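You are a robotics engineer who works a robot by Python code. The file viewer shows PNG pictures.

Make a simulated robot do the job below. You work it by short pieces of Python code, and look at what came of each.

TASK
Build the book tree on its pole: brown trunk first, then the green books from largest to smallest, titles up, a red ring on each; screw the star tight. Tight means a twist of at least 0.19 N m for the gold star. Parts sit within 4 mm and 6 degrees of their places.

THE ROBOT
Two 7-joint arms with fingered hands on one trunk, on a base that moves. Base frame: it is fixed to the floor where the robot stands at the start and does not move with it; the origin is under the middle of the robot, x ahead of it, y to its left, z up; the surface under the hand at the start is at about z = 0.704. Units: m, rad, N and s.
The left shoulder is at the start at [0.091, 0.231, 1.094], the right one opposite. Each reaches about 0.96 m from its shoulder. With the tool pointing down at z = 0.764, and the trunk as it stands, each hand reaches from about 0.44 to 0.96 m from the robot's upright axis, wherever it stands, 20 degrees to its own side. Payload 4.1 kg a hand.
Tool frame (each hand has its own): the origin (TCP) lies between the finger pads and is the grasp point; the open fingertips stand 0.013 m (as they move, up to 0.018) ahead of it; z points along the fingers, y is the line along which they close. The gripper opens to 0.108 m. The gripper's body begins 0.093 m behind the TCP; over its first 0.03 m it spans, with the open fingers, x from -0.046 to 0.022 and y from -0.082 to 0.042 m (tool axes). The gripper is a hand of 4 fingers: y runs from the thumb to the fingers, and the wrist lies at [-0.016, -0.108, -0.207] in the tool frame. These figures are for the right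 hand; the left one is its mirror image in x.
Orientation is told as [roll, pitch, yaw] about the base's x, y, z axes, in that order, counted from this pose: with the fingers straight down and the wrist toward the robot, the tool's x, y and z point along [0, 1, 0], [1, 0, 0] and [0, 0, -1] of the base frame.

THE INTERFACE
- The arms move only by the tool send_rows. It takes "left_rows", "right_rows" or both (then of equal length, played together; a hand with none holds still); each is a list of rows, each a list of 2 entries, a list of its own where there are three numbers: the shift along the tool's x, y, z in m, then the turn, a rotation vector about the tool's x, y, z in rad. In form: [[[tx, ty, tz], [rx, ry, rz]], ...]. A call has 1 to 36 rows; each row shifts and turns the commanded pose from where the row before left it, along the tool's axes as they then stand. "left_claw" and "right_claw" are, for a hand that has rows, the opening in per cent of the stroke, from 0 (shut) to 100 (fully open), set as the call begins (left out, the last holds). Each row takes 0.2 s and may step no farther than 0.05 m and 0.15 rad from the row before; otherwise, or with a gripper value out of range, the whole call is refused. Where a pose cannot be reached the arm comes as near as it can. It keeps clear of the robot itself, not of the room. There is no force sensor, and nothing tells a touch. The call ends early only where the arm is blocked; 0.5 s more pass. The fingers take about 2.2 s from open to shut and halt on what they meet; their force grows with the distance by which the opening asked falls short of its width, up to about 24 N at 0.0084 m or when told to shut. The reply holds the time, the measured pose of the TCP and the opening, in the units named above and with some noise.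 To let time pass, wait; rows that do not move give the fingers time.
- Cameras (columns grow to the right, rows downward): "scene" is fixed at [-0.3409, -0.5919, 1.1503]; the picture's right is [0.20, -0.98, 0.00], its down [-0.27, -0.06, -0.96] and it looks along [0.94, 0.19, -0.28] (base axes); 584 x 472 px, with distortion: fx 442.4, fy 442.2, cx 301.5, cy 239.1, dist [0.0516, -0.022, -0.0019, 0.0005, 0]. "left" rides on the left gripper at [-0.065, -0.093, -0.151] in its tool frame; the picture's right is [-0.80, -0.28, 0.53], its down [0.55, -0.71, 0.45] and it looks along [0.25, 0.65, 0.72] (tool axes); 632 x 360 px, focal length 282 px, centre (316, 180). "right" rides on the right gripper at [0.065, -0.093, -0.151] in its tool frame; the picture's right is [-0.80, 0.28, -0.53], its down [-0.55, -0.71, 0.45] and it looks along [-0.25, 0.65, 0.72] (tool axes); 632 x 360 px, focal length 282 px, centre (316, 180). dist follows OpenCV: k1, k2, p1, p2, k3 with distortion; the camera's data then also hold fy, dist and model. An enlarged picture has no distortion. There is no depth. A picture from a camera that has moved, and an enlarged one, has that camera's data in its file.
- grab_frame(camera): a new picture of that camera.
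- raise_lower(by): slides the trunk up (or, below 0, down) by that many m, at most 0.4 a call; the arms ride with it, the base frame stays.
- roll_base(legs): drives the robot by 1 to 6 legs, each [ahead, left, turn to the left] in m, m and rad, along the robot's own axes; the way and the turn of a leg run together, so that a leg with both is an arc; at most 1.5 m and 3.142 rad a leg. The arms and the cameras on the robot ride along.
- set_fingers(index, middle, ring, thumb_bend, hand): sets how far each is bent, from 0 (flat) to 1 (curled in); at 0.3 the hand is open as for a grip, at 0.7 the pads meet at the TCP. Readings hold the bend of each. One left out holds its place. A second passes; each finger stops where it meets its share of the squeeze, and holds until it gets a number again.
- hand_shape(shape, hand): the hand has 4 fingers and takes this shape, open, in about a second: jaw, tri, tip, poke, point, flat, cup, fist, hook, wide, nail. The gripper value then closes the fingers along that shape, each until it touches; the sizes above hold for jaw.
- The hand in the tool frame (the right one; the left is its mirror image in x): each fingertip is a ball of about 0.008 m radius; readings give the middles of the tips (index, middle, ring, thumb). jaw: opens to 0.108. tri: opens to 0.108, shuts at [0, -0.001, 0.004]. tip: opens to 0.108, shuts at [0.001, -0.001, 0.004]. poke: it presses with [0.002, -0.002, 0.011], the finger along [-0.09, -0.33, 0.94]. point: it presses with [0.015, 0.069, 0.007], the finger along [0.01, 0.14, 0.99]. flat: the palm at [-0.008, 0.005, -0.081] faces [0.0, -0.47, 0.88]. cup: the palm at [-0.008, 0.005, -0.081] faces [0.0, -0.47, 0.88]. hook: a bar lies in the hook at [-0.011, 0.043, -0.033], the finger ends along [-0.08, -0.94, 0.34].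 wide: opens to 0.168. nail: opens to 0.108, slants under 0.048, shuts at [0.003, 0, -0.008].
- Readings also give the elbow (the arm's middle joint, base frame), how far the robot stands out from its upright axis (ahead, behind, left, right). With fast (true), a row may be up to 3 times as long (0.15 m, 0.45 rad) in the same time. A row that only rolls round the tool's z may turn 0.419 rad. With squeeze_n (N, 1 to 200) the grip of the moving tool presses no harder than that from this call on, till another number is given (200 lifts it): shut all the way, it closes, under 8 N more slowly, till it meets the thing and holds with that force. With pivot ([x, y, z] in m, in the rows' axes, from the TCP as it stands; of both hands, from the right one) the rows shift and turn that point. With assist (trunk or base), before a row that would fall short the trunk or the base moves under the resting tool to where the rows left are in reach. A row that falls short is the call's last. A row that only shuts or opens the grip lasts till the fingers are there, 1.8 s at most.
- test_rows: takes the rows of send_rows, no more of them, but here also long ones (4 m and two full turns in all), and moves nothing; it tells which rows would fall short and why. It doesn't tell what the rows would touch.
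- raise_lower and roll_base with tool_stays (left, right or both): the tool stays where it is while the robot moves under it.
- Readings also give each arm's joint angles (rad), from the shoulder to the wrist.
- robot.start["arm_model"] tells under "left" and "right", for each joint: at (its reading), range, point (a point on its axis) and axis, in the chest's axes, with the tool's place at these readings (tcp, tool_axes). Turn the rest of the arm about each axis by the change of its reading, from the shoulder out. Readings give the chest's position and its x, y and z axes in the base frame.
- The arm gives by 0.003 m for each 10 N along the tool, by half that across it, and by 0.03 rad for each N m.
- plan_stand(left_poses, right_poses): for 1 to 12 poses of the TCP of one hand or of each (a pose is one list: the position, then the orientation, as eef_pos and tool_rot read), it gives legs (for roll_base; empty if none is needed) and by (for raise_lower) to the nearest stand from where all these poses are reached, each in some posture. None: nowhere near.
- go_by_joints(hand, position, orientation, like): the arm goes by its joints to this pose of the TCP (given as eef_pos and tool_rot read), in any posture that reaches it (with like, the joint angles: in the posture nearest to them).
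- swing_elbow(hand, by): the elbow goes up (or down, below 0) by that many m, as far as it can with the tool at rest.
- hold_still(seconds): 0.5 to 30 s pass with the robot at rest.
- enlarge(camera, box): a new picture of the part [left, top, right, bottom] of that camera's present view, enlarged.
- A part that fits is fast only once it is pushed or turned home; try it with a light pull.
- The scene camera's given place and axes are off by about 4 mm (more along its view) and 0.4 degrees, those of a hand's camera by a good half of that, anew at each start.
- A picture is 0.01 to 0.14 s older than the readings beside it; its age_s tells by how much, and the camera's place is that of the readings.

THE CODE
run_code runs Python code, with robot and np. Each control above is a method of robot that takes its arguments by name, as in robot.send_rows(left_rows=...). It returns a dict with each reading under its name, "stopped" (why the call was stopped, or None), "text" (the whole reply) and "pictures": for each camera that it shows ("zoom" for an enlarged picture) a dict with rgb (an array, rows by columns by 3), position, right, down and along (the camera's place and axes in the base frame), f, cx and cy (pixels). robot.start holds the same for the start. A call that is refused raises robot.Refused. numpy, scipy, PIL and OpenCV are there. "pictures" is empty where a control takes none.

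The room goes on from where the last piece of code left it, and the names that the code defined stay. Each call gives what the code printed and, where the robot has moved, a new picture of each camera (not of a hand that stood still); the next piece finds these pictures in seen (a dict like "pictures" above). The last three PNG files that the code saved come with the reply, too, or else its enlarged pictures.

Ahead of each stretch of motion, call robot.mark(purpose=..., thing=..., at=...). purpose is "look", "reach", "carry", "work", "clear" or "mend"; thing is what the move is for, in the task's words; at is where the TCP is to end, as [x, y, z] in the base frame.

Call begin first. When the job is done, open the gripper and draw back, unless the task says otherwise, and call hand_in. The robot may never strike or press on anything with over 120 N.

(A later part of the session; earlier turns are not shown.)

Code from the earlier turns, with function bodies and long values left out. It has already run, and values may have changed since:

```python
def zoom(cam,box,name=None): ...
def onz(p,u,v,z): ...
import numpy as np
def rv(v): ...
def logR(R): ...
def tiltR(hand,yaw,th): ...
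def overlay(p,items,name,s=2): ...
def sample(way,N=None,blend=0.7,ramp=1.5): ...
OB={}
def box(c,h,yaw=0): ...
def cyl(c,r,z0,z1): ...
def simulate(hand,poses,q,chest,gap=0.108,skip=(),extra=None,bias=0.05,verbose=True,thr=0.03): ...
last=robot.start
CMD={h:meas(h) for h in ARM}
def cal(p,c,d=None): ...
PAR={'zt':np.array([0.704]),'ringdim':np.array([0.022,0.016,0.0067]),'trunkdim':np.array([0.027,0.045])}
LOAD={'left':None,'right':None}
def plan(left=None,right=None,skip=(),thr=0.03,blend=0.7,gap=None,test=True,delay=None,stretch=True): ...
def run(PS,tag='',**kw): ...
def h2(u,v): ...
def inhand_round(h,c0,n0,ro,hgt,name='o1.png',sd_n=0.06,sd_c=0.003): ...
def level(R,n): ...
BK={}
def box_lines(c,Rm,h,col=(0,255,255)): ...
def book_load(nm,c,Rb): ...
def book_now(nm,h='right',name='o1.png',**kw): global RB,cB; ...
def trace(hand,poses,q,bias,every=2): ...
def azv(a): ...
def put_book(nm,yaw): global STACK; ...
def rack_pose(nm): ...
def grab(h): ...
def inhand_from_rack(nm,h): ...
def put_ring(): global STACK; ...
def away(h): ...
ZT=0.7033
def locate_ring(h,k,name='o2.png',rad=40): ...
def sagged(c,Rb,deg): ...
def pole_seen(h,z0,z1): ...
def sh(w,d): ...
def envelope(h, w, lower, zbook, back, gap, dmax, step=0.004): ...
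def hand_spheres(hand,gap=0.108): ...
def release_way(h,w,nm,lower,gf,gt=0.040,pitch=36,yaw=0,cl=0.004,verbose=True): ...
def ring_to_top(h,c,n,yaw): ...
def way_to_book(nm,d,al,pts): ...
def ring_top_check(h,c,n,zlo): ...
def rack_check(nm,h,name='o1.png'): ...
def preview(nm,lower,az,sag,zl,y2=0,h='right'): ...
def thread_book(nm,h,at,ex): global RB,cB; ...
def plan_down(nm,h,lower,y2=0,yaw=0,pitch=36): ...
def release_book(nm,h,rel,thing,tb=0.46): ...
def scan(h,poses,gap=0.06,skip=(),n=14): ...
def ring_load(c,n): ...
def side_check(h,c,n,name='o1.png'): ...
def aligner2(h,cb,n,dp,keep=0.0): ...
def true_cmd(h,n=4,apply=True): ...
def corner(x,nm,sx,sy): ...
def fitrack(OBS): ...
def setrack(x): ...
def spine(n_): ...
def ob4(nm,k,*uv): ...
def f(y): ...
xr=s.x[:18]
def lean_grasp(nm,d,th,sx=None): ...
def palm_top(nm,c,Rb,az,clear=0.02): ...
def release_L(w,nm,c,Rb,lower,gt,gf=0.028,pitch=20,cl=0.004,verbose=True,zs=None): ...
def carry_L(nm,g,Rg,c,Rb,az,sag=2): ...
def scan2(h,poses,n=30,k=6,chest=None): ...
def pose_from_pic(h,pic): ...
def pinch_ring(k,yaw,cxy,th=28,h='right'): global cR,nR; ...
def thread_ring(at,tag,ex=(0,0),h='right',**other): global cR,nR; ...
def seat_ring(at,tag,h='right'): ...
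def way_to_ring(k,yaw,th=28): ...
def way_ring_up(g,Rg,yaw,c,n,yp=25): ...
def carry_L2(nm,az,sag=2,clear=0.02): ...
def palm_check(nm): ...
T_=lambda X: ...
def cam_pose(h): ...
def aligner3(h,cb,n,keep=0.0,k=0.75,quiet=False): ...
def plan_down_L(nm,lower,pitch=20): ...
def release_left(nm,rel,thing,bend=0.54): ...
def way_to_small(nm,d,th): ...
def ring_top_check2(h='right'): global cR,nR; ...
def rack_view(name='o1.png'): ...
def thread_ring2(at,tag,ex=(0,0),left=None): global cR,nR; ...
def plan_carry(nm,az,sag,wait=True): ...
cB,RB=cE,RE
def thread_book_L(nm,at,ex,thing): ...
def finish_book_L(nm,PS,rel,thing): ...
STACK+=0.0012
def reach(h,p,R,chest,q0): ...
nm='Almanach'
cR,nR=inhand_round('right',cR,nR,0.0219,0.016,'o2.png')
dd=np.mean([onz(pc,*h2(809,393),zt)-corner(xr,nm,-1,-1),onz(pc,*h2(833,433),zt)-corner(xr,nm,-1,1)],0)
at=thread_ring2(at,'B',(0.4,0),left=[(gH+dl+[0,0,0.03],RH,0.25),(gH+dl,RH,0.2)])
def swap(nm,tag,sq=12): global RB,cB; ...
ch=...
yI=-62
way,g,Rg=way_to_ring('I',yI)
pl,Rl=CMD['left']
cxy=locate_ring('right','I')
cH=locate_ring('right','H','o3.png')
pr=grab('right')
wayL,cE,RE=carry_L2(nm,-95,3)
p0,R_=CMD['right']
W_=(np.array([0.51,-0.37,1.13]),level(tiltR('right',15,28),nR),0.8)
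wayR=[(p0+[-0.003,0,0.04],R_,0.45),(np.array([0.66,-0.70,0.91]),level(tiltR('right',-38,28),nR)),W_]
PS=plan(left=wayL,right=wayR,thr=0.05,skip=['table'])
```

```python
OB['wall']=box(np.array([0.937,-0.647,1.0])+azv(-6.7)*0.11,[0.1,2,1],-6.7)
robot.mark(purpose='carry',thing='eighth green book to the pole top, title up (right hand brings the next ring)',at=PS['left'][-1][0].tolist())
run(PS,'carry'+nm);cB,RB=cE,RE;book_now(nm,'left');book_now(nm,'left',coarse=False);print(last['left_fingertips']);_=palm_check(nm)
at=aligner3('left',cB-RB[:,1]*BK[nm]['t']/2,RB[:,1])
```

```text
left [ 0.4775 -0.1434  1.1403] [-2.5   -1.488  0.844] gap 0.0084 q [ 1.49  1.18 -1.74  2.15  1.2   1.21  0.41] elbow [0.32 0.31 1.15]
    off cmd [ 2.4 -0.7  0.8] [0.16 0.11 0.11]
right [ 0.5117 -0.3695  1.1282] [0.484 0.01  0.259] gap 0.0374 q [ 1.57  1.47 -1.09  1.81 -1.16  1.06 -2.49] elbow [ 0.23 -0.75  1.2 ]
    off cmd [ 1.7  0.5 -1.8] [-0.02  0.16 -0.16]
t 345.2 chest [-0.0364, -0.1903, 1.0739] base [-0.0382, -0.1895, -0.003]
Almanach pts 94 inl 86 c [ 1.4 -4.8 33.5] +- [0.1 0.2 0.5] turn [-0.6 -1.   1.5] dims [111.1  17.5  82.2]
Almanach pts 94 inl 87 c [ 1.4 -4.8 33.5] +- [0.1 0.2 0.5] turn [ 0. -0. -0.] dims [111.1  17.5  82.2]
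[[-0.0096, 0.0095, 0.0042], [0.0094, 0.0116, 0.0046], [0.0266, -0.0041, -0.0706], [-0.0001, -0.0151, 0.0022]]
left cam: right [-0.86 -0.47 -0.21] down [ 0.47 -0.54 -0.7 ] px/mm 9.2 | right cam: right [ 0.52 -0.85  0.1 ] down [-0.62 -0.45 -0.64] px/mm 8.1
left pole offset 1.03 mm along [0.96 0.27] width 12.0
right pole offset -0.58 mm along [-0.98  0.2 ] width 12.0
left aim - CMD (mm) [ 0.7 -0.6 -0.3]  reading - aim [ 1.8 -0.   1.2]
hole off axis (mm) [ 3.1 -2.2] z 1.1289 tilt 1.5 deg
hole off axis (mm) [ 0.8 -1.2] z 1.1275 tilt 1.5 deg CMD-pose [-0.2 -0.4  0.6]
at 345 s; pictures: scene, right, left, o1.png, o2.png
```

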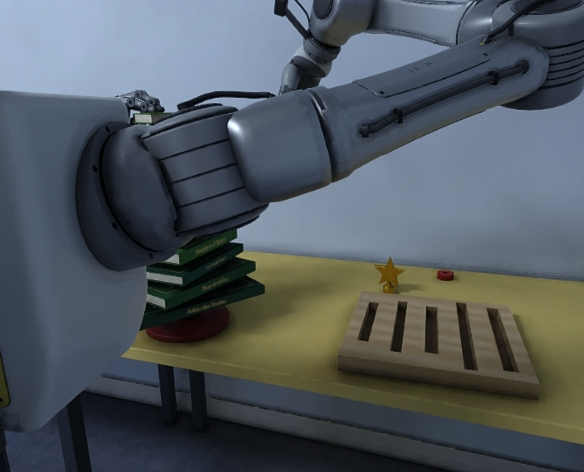

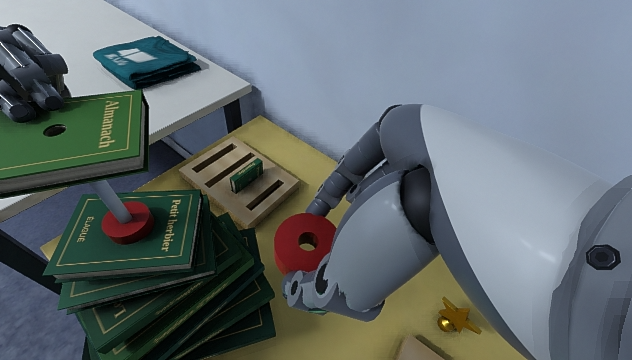

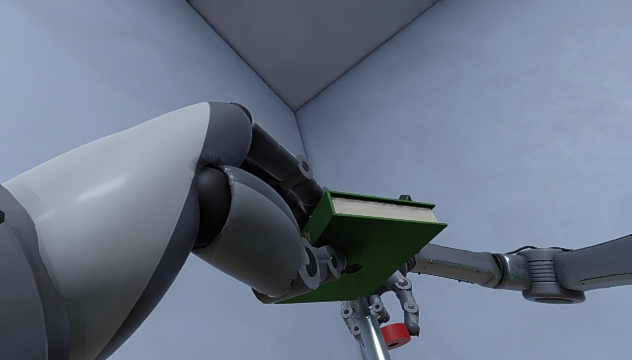

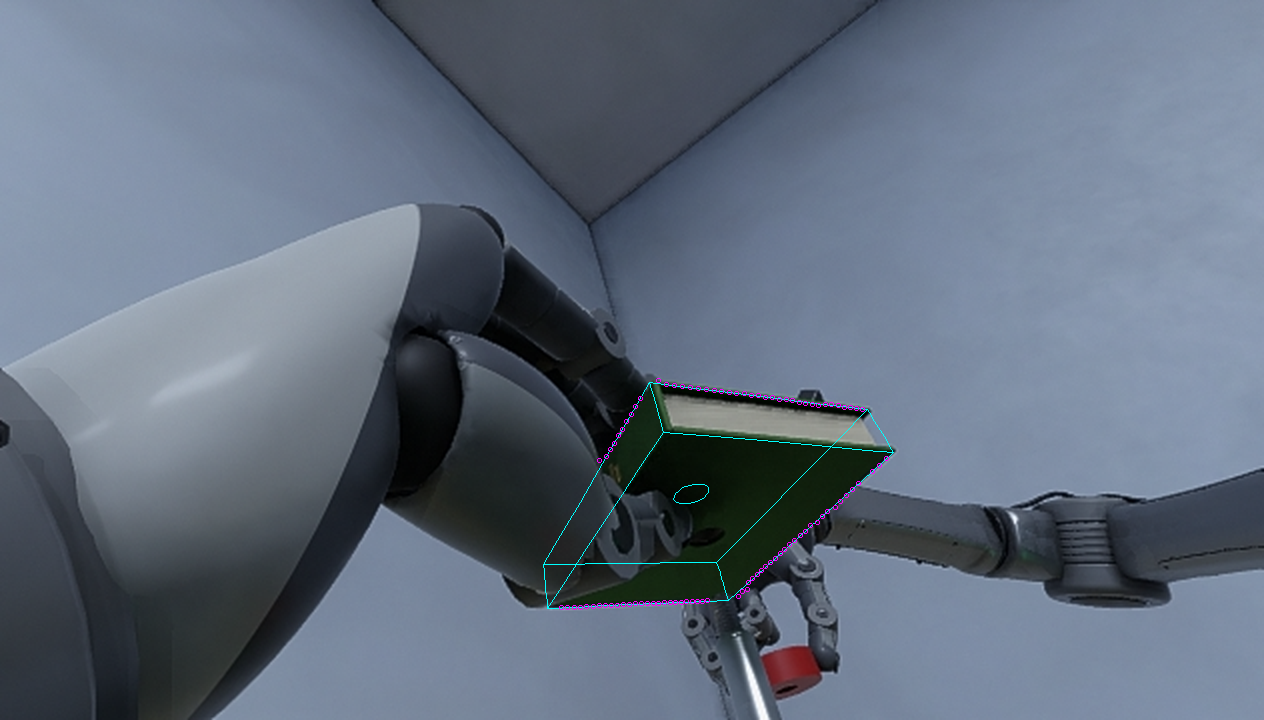

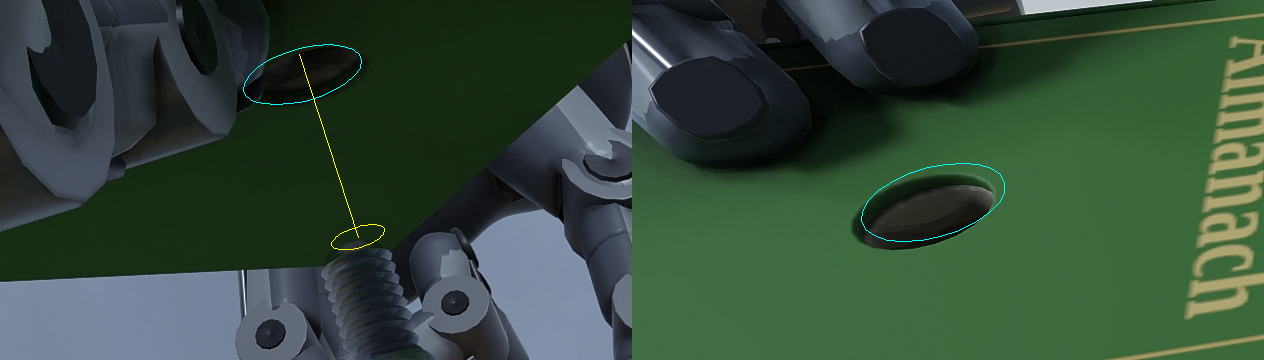

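```python
thread_book_L(nm,at,(1.0,0.3),'eighth green book');PS,rel=plan_down_L(nm,['pHerbier','pContes'],pitch=18)
```

```text
left 11 rows err 0.0000 margin 0.37 maxdq 0.02 end q [ 1.39  1.12 -1.79  2.09  1.12  1.26  0.38] elbow [0.33 0.31 1.11]
     [('load', 'pole', -0.016, 7), ('hand', 'pHerbier', 0.008, 10), ('hand', 'pole', 0.015, 4)]
arm-arm 0.111 at 0
left [ 0.4763 -0.1427  1.0754] [-2.247 -1.47   0.59 ] gap 0.0093 q [ 1.41  1.13 -1.82  2.11  1.13  1.28  0.36] elbow [0.33 0.31 1.12]
    off cmd [ 0.6 -1.5  0.8] [-0.14  0.4  -0.  ]
t 347.9 chest [-0.0363, -0.1905, 1.0736] base [-0.0382, -0.1895, -0.003]
Almanach pts 87 inl 85 c [ 3.2 -4.1 33.1] +- [0.2 0.3 0.6] turn [-1.9  3.4  1.2] dims [111.1  17.5  82.2]
hole off axis (mm) [ 1.7 -1.2] z 1.0628 tilt 1.0 deg CMD-pose [1.3 1.2 0.8]
underside above ring (mm) [40, 34, 25, 19, 16, 15, 2] pole room [14, 17, 17, 17, 26, 34, 58] grip depth 0.021
left 3 rows err 0.0000 margin 0.41 maxdq 0.01 end q [ 1.42  1.13 -1.82  2.1   1.13  1.26  0.38] elbow [0.33 0.31 1.12]
     []
arm-arm 0.122 at 0
every row is in reach
left 10 rows err 0.0000 margin 0.40 maxdq 0.04 end q [ 1.53  1.29 -1.95  2.06  0.92  1.12  0.59] elbow [0.28 0.34 1.16]
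     [('hand', 'pHerbier', 0.005, 6), ('hand', 'pring1.008', 0.014, 4), ('hand', 'pole', 0.016, 0)]
at 348 s; pictures: scene, left, o1.png
```

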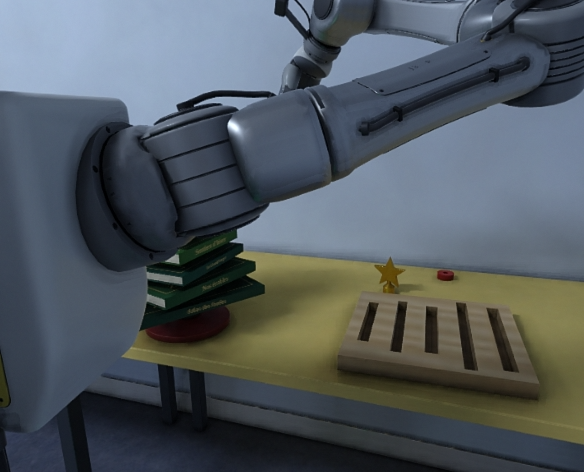

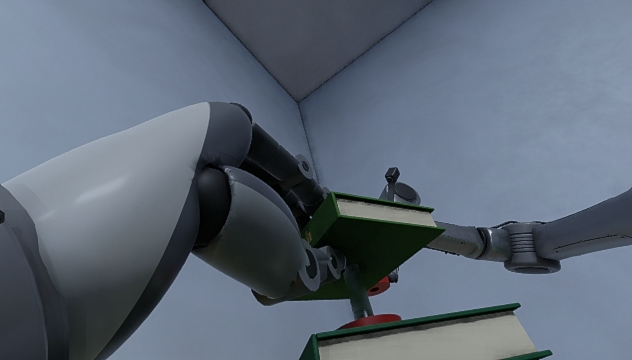

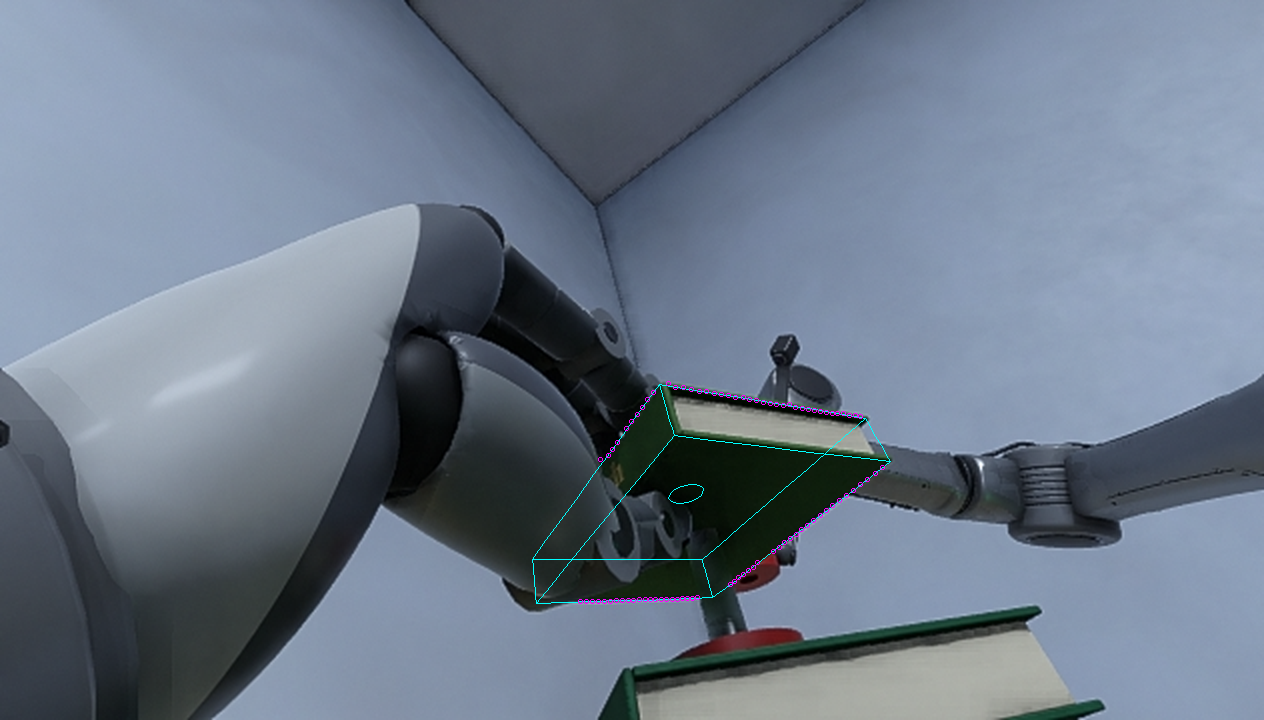

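```python
def plan_down_L(nm,lower,pitch=20,yaw=0):
    p,R=cam_pose('left');n=R.T@[0,0,1]*0.5+RB[:,1]*0.5;n/=np.linalg.norm(n)
    at=aligner3('left',cB-RB[:,1]*BK[nm]['t']/2,n,keep=0.5,quiet=True);gt=-last['left_fingertips'][3][1];dp=(CMD['left'][0]-p)*0.75
    w=at(STACK+0.05,1,yaw);w0,rel=release_L((w[0]-dp,w[1]),nm,cB,RB,lower,gt,pitch=pitch);w0=(w0[0]+dp,w0[1]);rel=[(a+dp,b_,c_) for a,b_,c_ in rel]
    SK=[k for k in OB if k.startswith('p') or k=='trunk'];hgt=CMD['left'][0][2]-w0[0][2];z0=(p+R@(cB-RB[:,1]*BK[nm]['t']/2))[2];zf=z0-hgt+0.001
    way=[at(z0+(zf-z0)*s**2,0.5,yaw*s) for s in (0.25,0.5,0.75)]+[(w0[0]+[0,0,0.001],w0[1],0.4)]
    PS=plan(left=way,thr=0.03,blend=0.3)
    q=trace('left',PS['left'],np.array(last['left_joint angles']),0.005)[-1];simulate('left',sample([w0]+rel,blend=0.3),q,np.array(last['chest position']),gap=(0.028,gt),thr=0.03)
    return PS,rel
for yw_,pt_ in((-15,22),(-25,22),(-33,22)):
    print('==',yw_);PS,rel=plan_down_L(nm,['pHerbier','pContes'],pitch=pt_,yaw=yw_)
```

```text
== -15
underside above ring (mm) [30, 24, 17, 14, 9, 5, -1] pole room [14, 16, 15, 14, 24, 31, 55] grip depth 0.021
left 6 rows err 0.0000 margin 0.43 maxdq 0.07 end q [ 1.43  1.   -1.85  1.86  0.96  1.44  0.68] elbow [0.36 0.27 1.1 ]
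     [('load', 'pole', -0.015, 2), ('hand', 'pHerbier', 0.007, 5), ('hand', 'pring1.008', 0.015, 5), ('hand', 'pole', 0.015, 0), ('load', 'pring1.008', 0.025, 5)]
arm-arm 0.121 at 0
every row is in reach
left 11 rows err 0.0000 margin 0.58 maxdq 0.03 end q [ 1.56  1.12 -1.98  1.75  0.71  1.35  0.86] elbow [0.33 0.3  1.15]
     [('hand', 'pHerbier', 0.005, 4), ('hand', 'pring1.008', 0.01, 3), ('hand', 'pole', 0.015, 5)]
== -25
underside above ring (mm) [28, 20, 17, 11, 6, 2, -1] pole room [14, 16, 15, 14, 24, 32, 55] grip depth 0.021
left 9 rows err 0.0000 margin 0.43 maxdq 0.08 end q [ 1.44  0.9  -1.86  1.69  0.88  1.57  0.85] elbow [0.38 0.24 1.1 ]
     [('load', 'pole', -0.015, 2), ('hand', 'pHerbier', 0.008, 8), ('hand', 'pring1.008', 0.014, 8), ('hand', 'pole', 0.015, 0), ('load', 'pring1.008', 0.023, 8)]
arm-arm 0.121 at 1
every row is in reach
left 11 rows err 0.0000 margin 0.45 maxdq 0.04 end q [ 1.55  0.98 -1.96  1.53  0.64  1.55  0.99] elbow [0.37 0.26 1.14]
     [('hand', 'pHerbier', 0.005, 3), ('hand', 'pring1.008', 0.008, 2), ('hand', 'pole', 0.015, 5)]
== -33
underside above ring (mm) [26, 20, 16, 9, 4, 0, -1] pole room [15, 16, 15, 14, 24, 32, 55] grip depth 0.021
left 11 rows err 0.0000 margin 0.32 maxdq 0.08 end q [ 1.45  0.82 -1.86  1.56  0.84  1.69  0.97] elbow [0.4  0.22 1.09]
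     [('load', 'pole', -0.015, 3), ('hand', 'pHerbier', 0.007, 10), ('hand', 'pring1.008', 0.012, 10), ('hand', 'pole', 0.015, 0), ('load', 'pring1.008', 0.021, 10)]
arm-arm 0.121 at 1
every row is in reach
left 11 rows err 0.0000 margin 0.30 maxdq 0.04 end q [ 1.53  0.86 -1.95  1.34  0.6   1.71  1.08] elbow [0.39 0.22 1.12]
     [('hand', 'pHerbier', 0.005, 6), ('hand', 'pring1.008', 0.008, 2), ('hand', 'pole', 0.015, 5)]
at 348 s; pictures: scene
```

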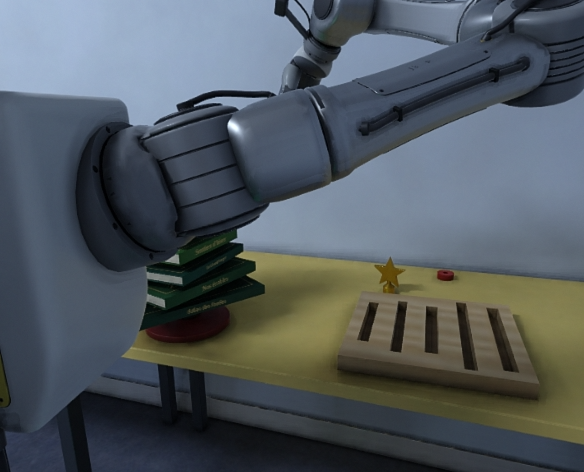

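```python
PS,rel=plan_down_L(nm,['pHerbier','pContes'],pitch=22,yaw=-17)
y,_=finish_book_L(nm,PS,rel,'eighth green book')
```

```text
underside above ring (mm) [30, 23, 17, 14, 9, 4, -1] pole room [14, 16, 15, 14, 24, 31, 55] grip depth 0.021
left 7 rows err 0.0000 margin 0.43 maxdq 0.07 end q [ 1.43  0.98 -1.85  1.82  0.94  1.46  0.71] elbow [0.36 0.27 1.1 ]
     [('load', 'pole', -0.015, 2), ('hand', 'pHerbier', 0.008, 6), ('hand', 'pring1.008', 0.015, 6), ('hand', 'pole', 0.015, 0), ('load', 'pring1.008', 0.025, 6)]
arm-arm 0.121 at 0
every row is in reach
left 11 rows err 0.0000 margin 0.56 maxdq 0.03 end q [ 1.56  1.09 -1.98  1.7   0.7   1.39  0.89] elbow [0.34 0.29 1.15]
     [('hand', 'pHerbier', 0.005, 4), ('hand', 'pring1.008', 0.01, 3), ('hand', 'pole', 0.015, 5)]
left [ 0.4847 -0.145   1.0644] [-2.062 -1.477  0.106] gap 0.0101 q [ 1.43  0.99 -1.84  1.84  0.93  1.46  0.71] elbow [0.36 0.27 1.1 ]
    off cmd [ 0.3 -2.5  1.1] [ 0.1   0.17 -0.18]
t 349.8 chest [-0.036, -0.1908, 1.0736] base [-0.0382, -0.1895, -0.003]
yaw 127.14517804527237 underside over ring 27.2
[[-0.0093, 0.0236, 0.0037], [0.0098, 0.0271, 0.0052], [0.0266, -0.0041, -0.0706], [-0.0003, -0.0171, 0.0029]]
left 11 rows err 0.0000 margin 0.56 maxdq 0.03 end q [ 1.56  1.09 -1.98  1.7   0.7   1.39  0.89] elbow [0.34 0.29 1.15]
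     []
arm-arm 0.194 at 2
left [ 0.5022 -0.0979  1.0357] [-0.225 -1.226 -1.709] gap 0.0306 q [ 1.57  1.1  -2.    1.72  0.7   1.39  0.87] elbow [0.34 0.29 1.15]
    off cmd [-0.3 -0.5 -0.9] [-0.17  0.1   0.22]
t 353.8 chest [-0.0352, -0.1918, 1.0723] base [-0.0382, -0.1895, -0.003]
Almanach pts 128 inl 121 c [ 473.  -174.9 1033.7] +- [0.1 0.2 0.2] turn [ 0.1 -0.5  0.9] dims [111.1  17.5  82.2]
yaw 128.0 tilt 0.5  z off 0.8 mm
at 354 s; pictures: scene, left, o2.png
```

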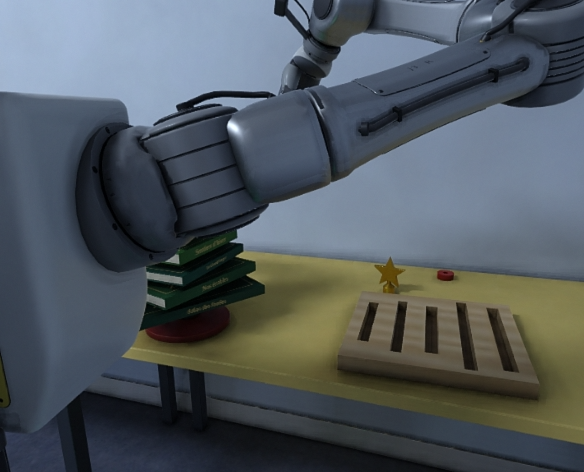

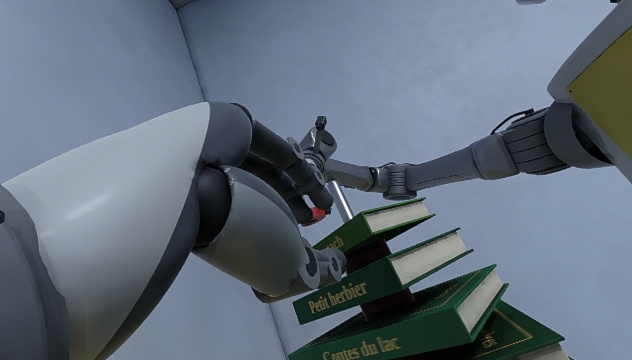

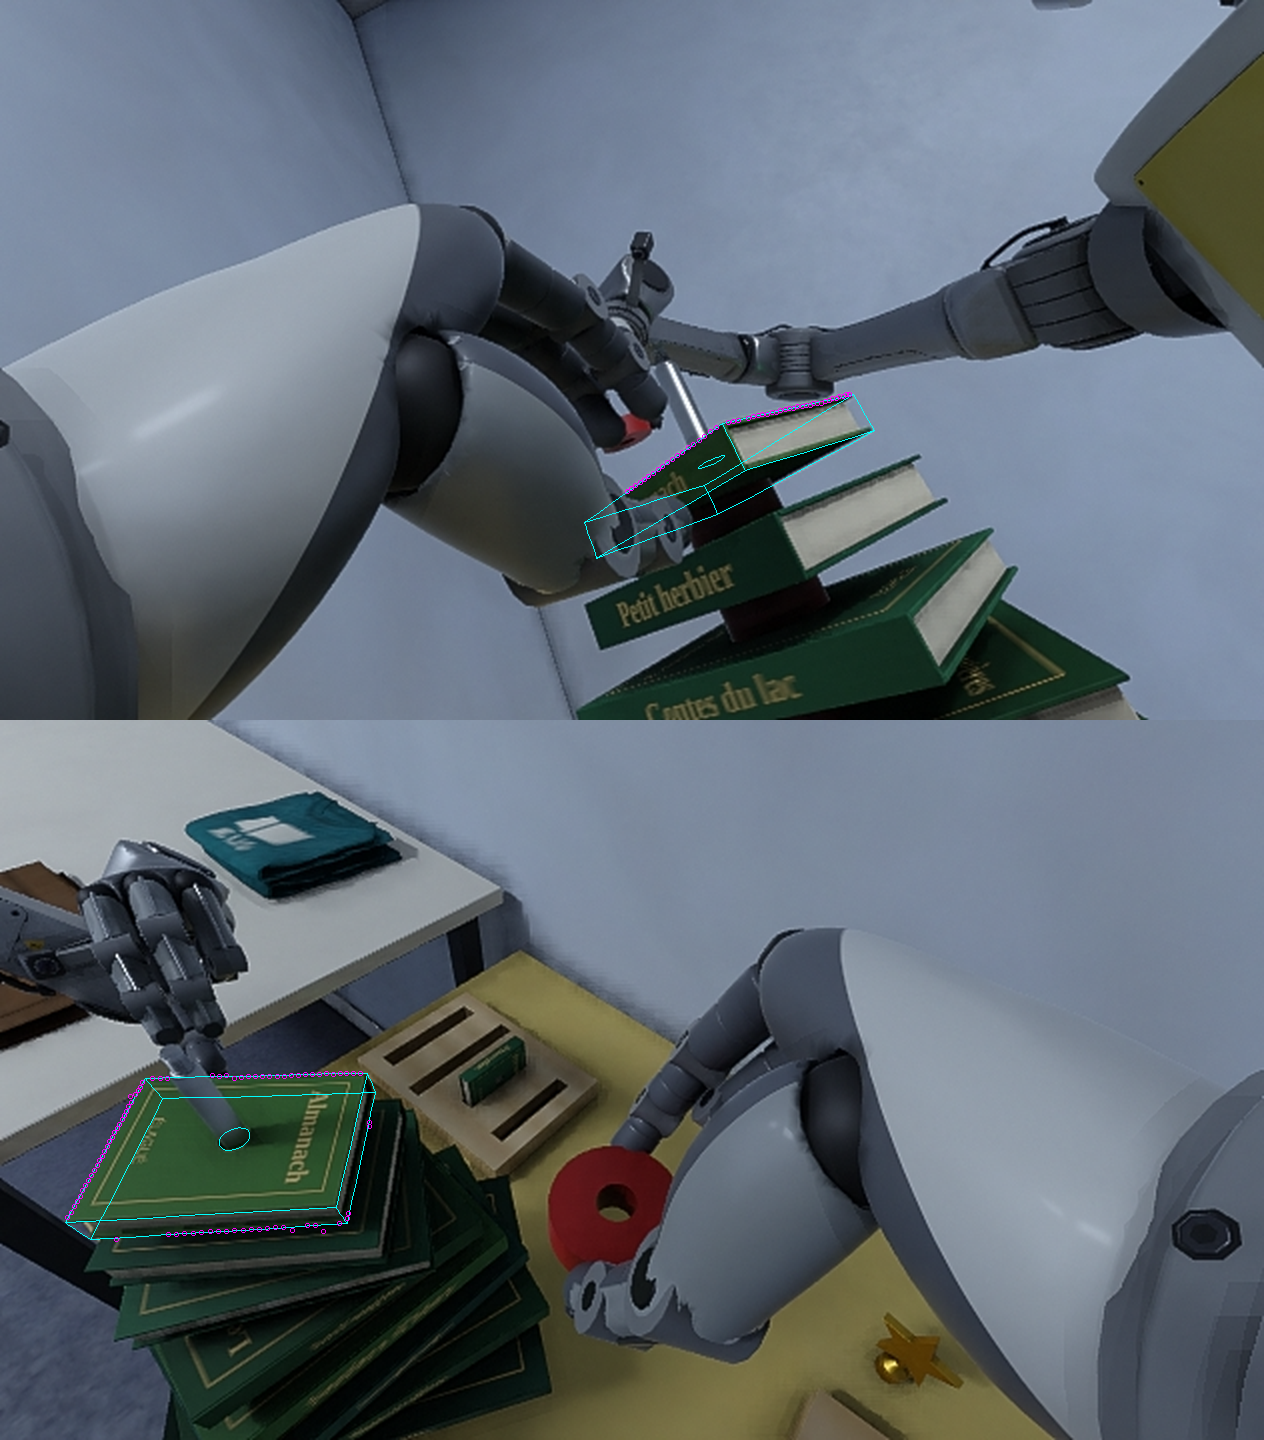

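```python
put_book(nm,y);STACK+=0.0005;print(STACK);nm='Proverbes'
def way_to_small(nm,d,th,sx=None):
    g,Rg,c,Rb=lean_grasp(nm,d,th,sx);p0,R_=CMD['left'];back=-R_[:,2]*[1,1,0];back/=np.linalg.norm(back);r=logR(R_.T@Rg);a=p0+back*0.03+[0.015,0,0.008];print('hole in tool',c)
    return [(a,R_@rv(r*0.08),0.7),(np.r_[(a*0.4+g*0.6)[:2]+[0,0.035],0.98],R_@rv(r*0.65)),(g+[0,0,0.10],Rg),(g+[0,0,0.06],Rg,0.5)],g,Rg
wayL,gH,RH=way_to_small(nm,0.0145,33,0.017)
cR,nR=inhand_round('right',cR,nR,0.0219,0.016,'o2.png');tw=ring_to_top('right',cR,nR,25)
PS=plan(left=wayL,right=tw[:-1]+[(tw[-1][0],tw[-1][1],0.15)],thr=0.05,delay={'right':4})
q=trace('left',PS['left'],np.array(last['left_joint angles']),0.002)[-1];q,_=simulate('left',sample([wayL[-1][:2],(gH,RH,0.3)]),q,ch,gap=0.034,bias=0.002,thr=0.06)
robot.mark(purpose='carry',thing='red ring to the pole top (left hand reaches for the smallest book)',at=PS['right'][-1][0].tolist())
run(PS,'upI',left_claw=32);at=ring_top_check2();rack_view()
```

```text
1.0421524202254882
hole in tool [ 0.0037 -0.0005  0.0291]
right top centre [ 1.7 -3.4 -2.4] n [ 0.4587  0.0005 -0.8886] tilt from prior 0.6 deg inliers 51 41
left 16 rows err 0.0000 margin 0.37 maxdq 0.14 end q [ 1.67  0.86 -2.16  1.37  0.21  0.36  0.72] elbow [0.39 0.21 1.16]
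     [('hand', 'pAlmanach', 0.022, 0), ('hand', 'pHerbier', 0.028, 0), ('hand', 'Proverbes', 0.035, 15), ('hand', 'pContes', 0.049, 0)]
right 16 rows err 0.0000 margin 0.50 maxdq 0.06 end q [ 1.79  1.07 -1.18  1.81 -1.31  1.01 -2.19] elbow [ 0.34 -0.63  1.24]
     [('load', 'pole', 0.013, 15), ('hand', 'pole', 0.018, 15)]
arm-arm 0.224 at 10
every row is in reach
left 7 rows err 0.0000 margin 0.41 maxdq 0.02 end q [ 1.54  0.82 -2.09  1.33  0.2   0.32  0.65] elbow [0.4  0.21 1.11]
     [('hand', 'Proverbes', 0.007, 6), ('hand', 'rackL', 0.017, 6), ('hand', 'table', 0.047, 6)]
left [ 0.7363 -0.0652  0.8259] [ 0.572  0.001 -1.67 ] gap 0.035 q [ 1.66  0.87 -2.15  1.4   0.2   0.34  0.72] elbow [0.39 0.21 1.16]
    off cmd [-3.4  0.9 -1.6] [0.08 0.22 0.14]
right [ 0.475  -0.173   1.1299] [0.474 0.009 0.432] gap 0.0366 q [ 1.79  1.06 -1.17  1.82 -1.32  1.01 -2.17] elbow [ 0.34 -0.63  1.24]
    off cmd [-1.2  0.9 -2.6] [-0.36  0.44 -0.25]
t 357.5 chest [-0.0361, -0.19, 1.0742] base [-0.0382, -0.1895, -0.003]
right top centre [ 1.7 -3.7 -2.3] n [ 0.4608 -0.0074 -0.8875] tilt from prior 0.5 deg inliers 53 41
hole off axis (mm) [-1.3  1.7] z 1.1163 tilt 0.3 deg CMD-pose [ 1.  -1.9  3.1]
by the reading [-1.5  0.7] reading-CMD [-1.2  0.9 -2.6]
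at 357 s; pictures: scene, right, left, o2.png, o3.png, o1.png
```

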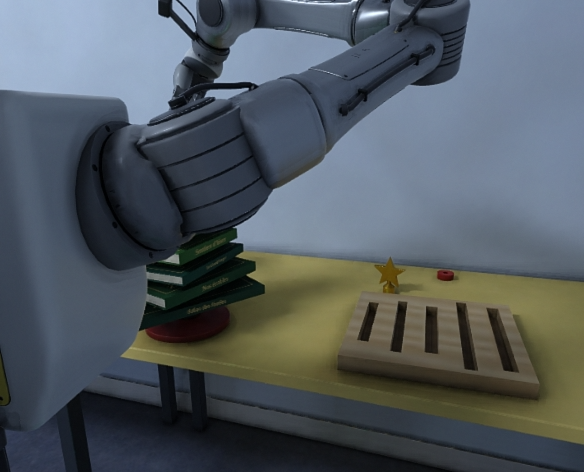

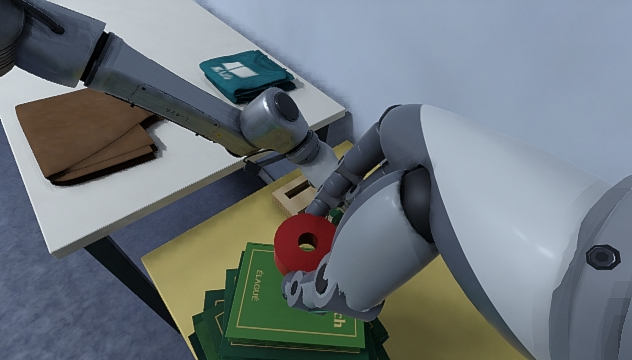

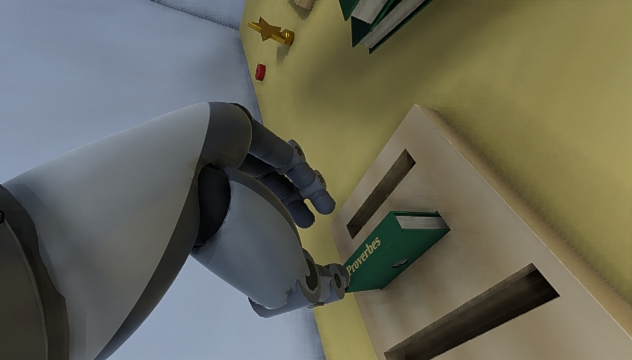

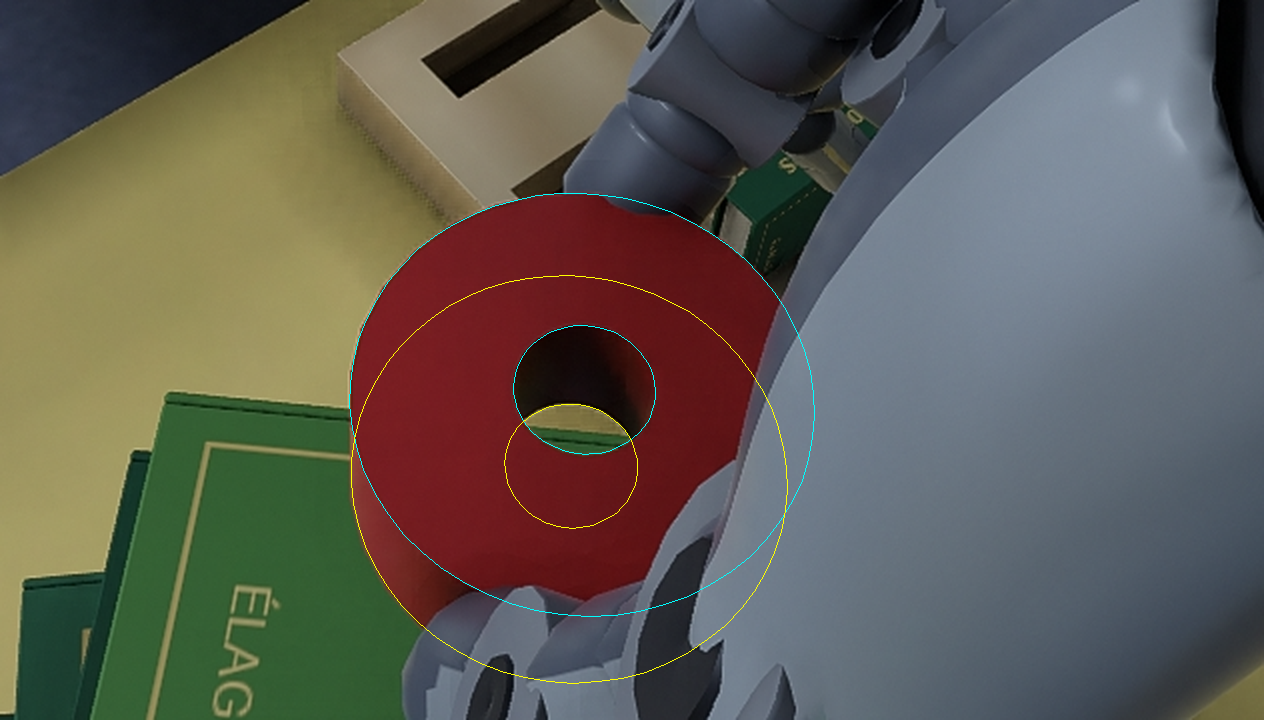

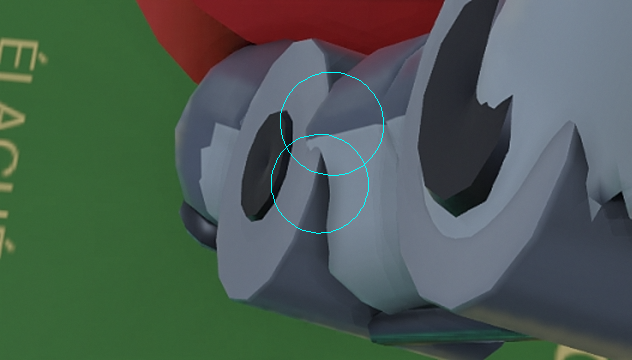

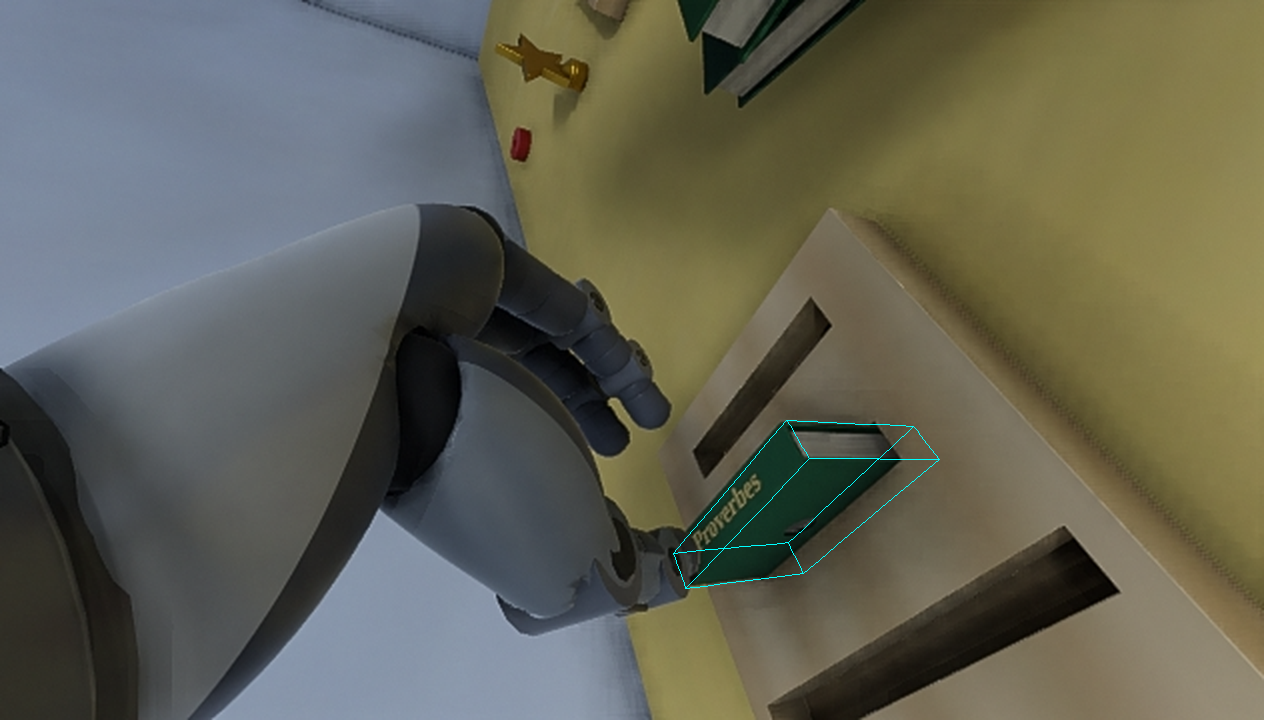

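```python
pl_=cam_pose('left')[0];dl=(CMD['left'][0]-pl_)*0.8;print(dl)
at=thread_ring2(at,'I',(0,0.4),left=[(gH+dl+[0,0,0.03],RH,0.25),(gH+dl,RH,0.2)])
cB,RB=inhand_from_rack(nm,'left');book_now(nm,'left',coarse=False,name='o1.png',sd=(0.003,0.01));LOAD['left']=None
```

```text
[0.0041 0.0008 0.0013]
left 9 rows err 0.0000 margin 0.41 maxdq 0.02 end q [ 1.53  0.8  -2.09  1.29  0.21  0.34  0.65] elbow [0.4  0.21 1.11]
     [('hand', 'Proverbes', 0.009, 5)]
right 9 rows err 0.0000 margin 0.64 maxdq 0.02 end q [ 1.71  1.07 -1.2   1.88 -1.39  0.94 -2.15] elbow [ 0.34 -0.64  1.22]
     [('load', 'pole', -0.001, 4), ('hand', 'pole', 0.008, 8)]
arm-arm 0.234 at 0
left [ 0.7431 -0.0647  0.7686] [ 0.572 -0.001 -1.67 ] gap 0.035 q [ 1.53  0.82 -2.09  1.32  0.21  0.32  0.65] elbow [0.4  0.21 1.11]
    off cmd [-0.7  0.6 -0.2] [-0.03  0.23  0.14]
right [ 0.4772 -0.175   1.0811] [0.484 0.005 0.436] gap 0.0358 q [ 1.73  1.07 -1.22  1.89 -1.4   0.92 -2.13] elbow [ 0.34 -0.64  1.22]
    off cmd [-0.1 -0.3 -1.8] [ 0.07  0.21 -0.02]
t 359.8 chest [-0.0347, -0.1904, 1.0734] base [-0.0382, -0.1895, -0.003]
right top centre [ 1.8 -4.2 -2.6] n [ 0.4553 -0.0095 -0.8903] tilt from prior 0.4 deg inliers 53 34
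moved in hand [ 0.2 -0.4 -0.3]
hole off axis (mm) [ 0.4 -0.9] z 1.0669 tilt 0.6 deg CMD-pose [-0.  -0.1  3.2]
Proverbes pts 12 inl 12 c [ 0.9  2.1 27.3] +- [1.7 1.9 1.8] turn [-0.   0.1  0.1] dims [91.7 16.2 67.9]
at 360 s; pictures: scene, right, left, o2.png, o1.png
```

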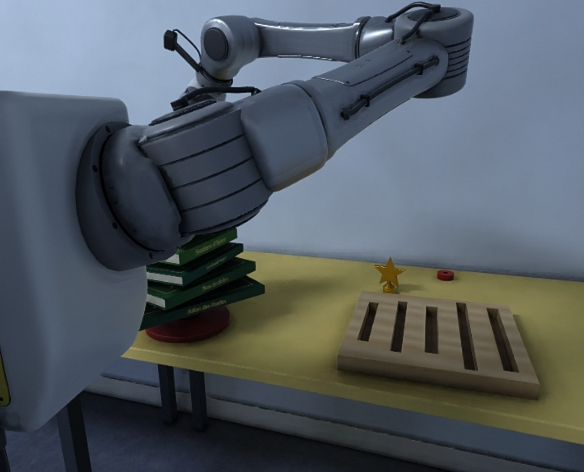

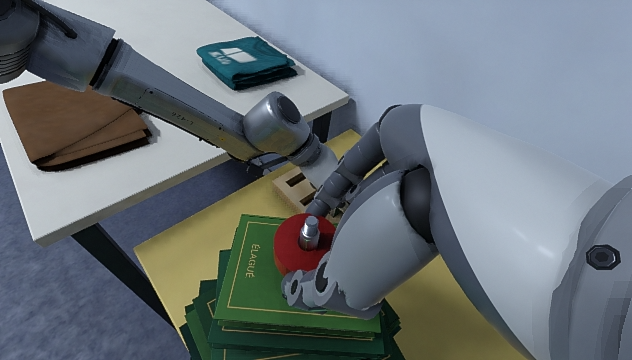

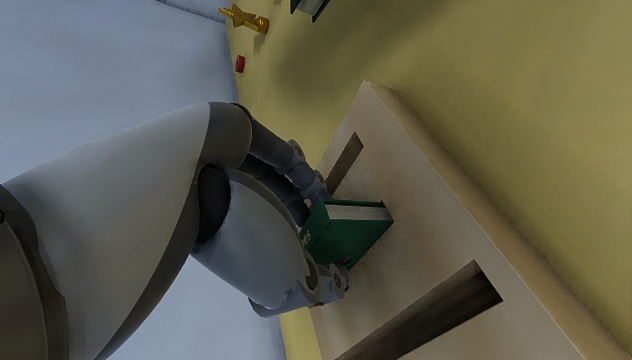

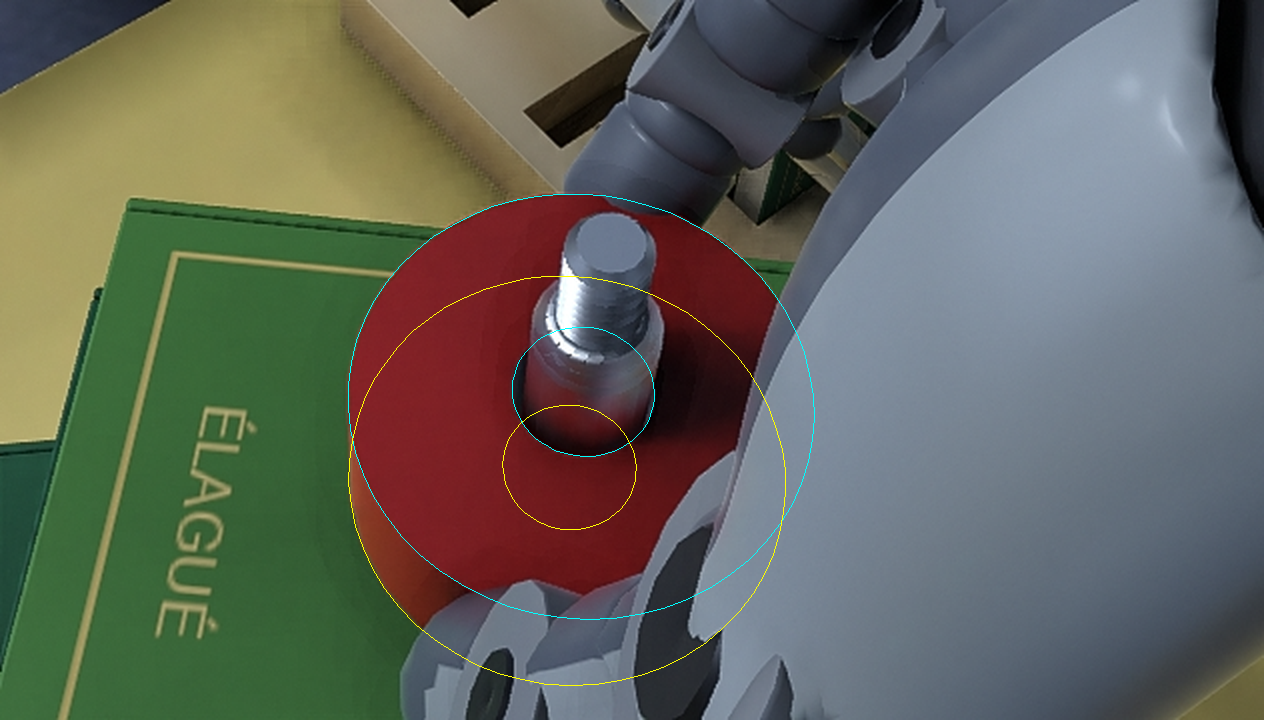

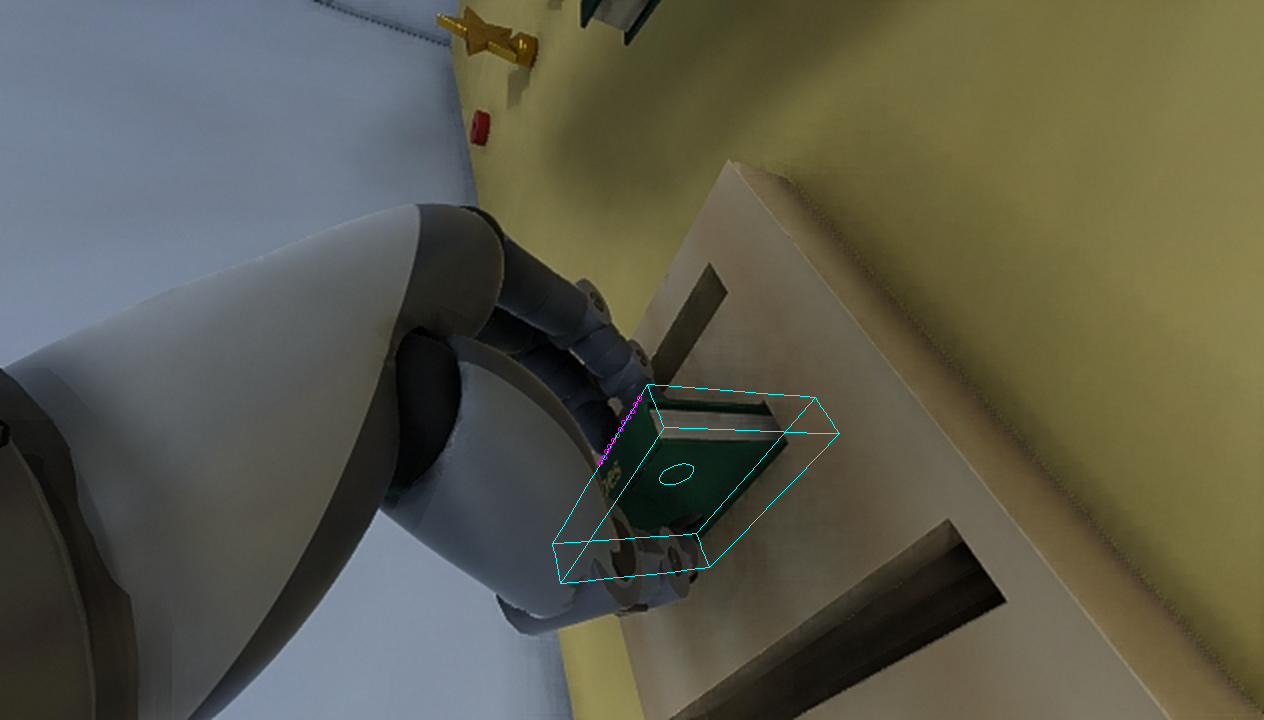

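```python
pc=grab('left');zt=BK[nm]['mid'][2];z=cal(zoom('left',[290,180,410,250]),'left')
dd=np.mean([onz(pc,*h2(641,396),zt)-corner(xr,nm,-1,-1),onz(pc,*h2(657,437),zt)-corner(xr,nm,-1,1)],0);p,R=cam_pose('left');c,Rb=rack_pose(nm)
print(dd,p-CMD['left'][0],'hole in tool',R.T@(c+dd-p),'tips below spine',[round(zt-(p+R@np.array(t))[2],4) for t in last['left_fingertips']])
overlay(z,box_lines(c+dd,Rb,np.array([BK[nm]['L'],BK[nm]['t'],BK[nm]['W']])/2),'o1.png',2)
```

```text
[ 0.0024 -0.0022  0.    ] [-0.0034  0.0003 -0.0006] hole in tool [0.0051 0.0026 0.0307] tips below spine [np.float64(0.0194), np.float64(0.0089), np.float64(-0.0542), np.float64(0.0124)]
at 360 s; pictures: o1.png
```

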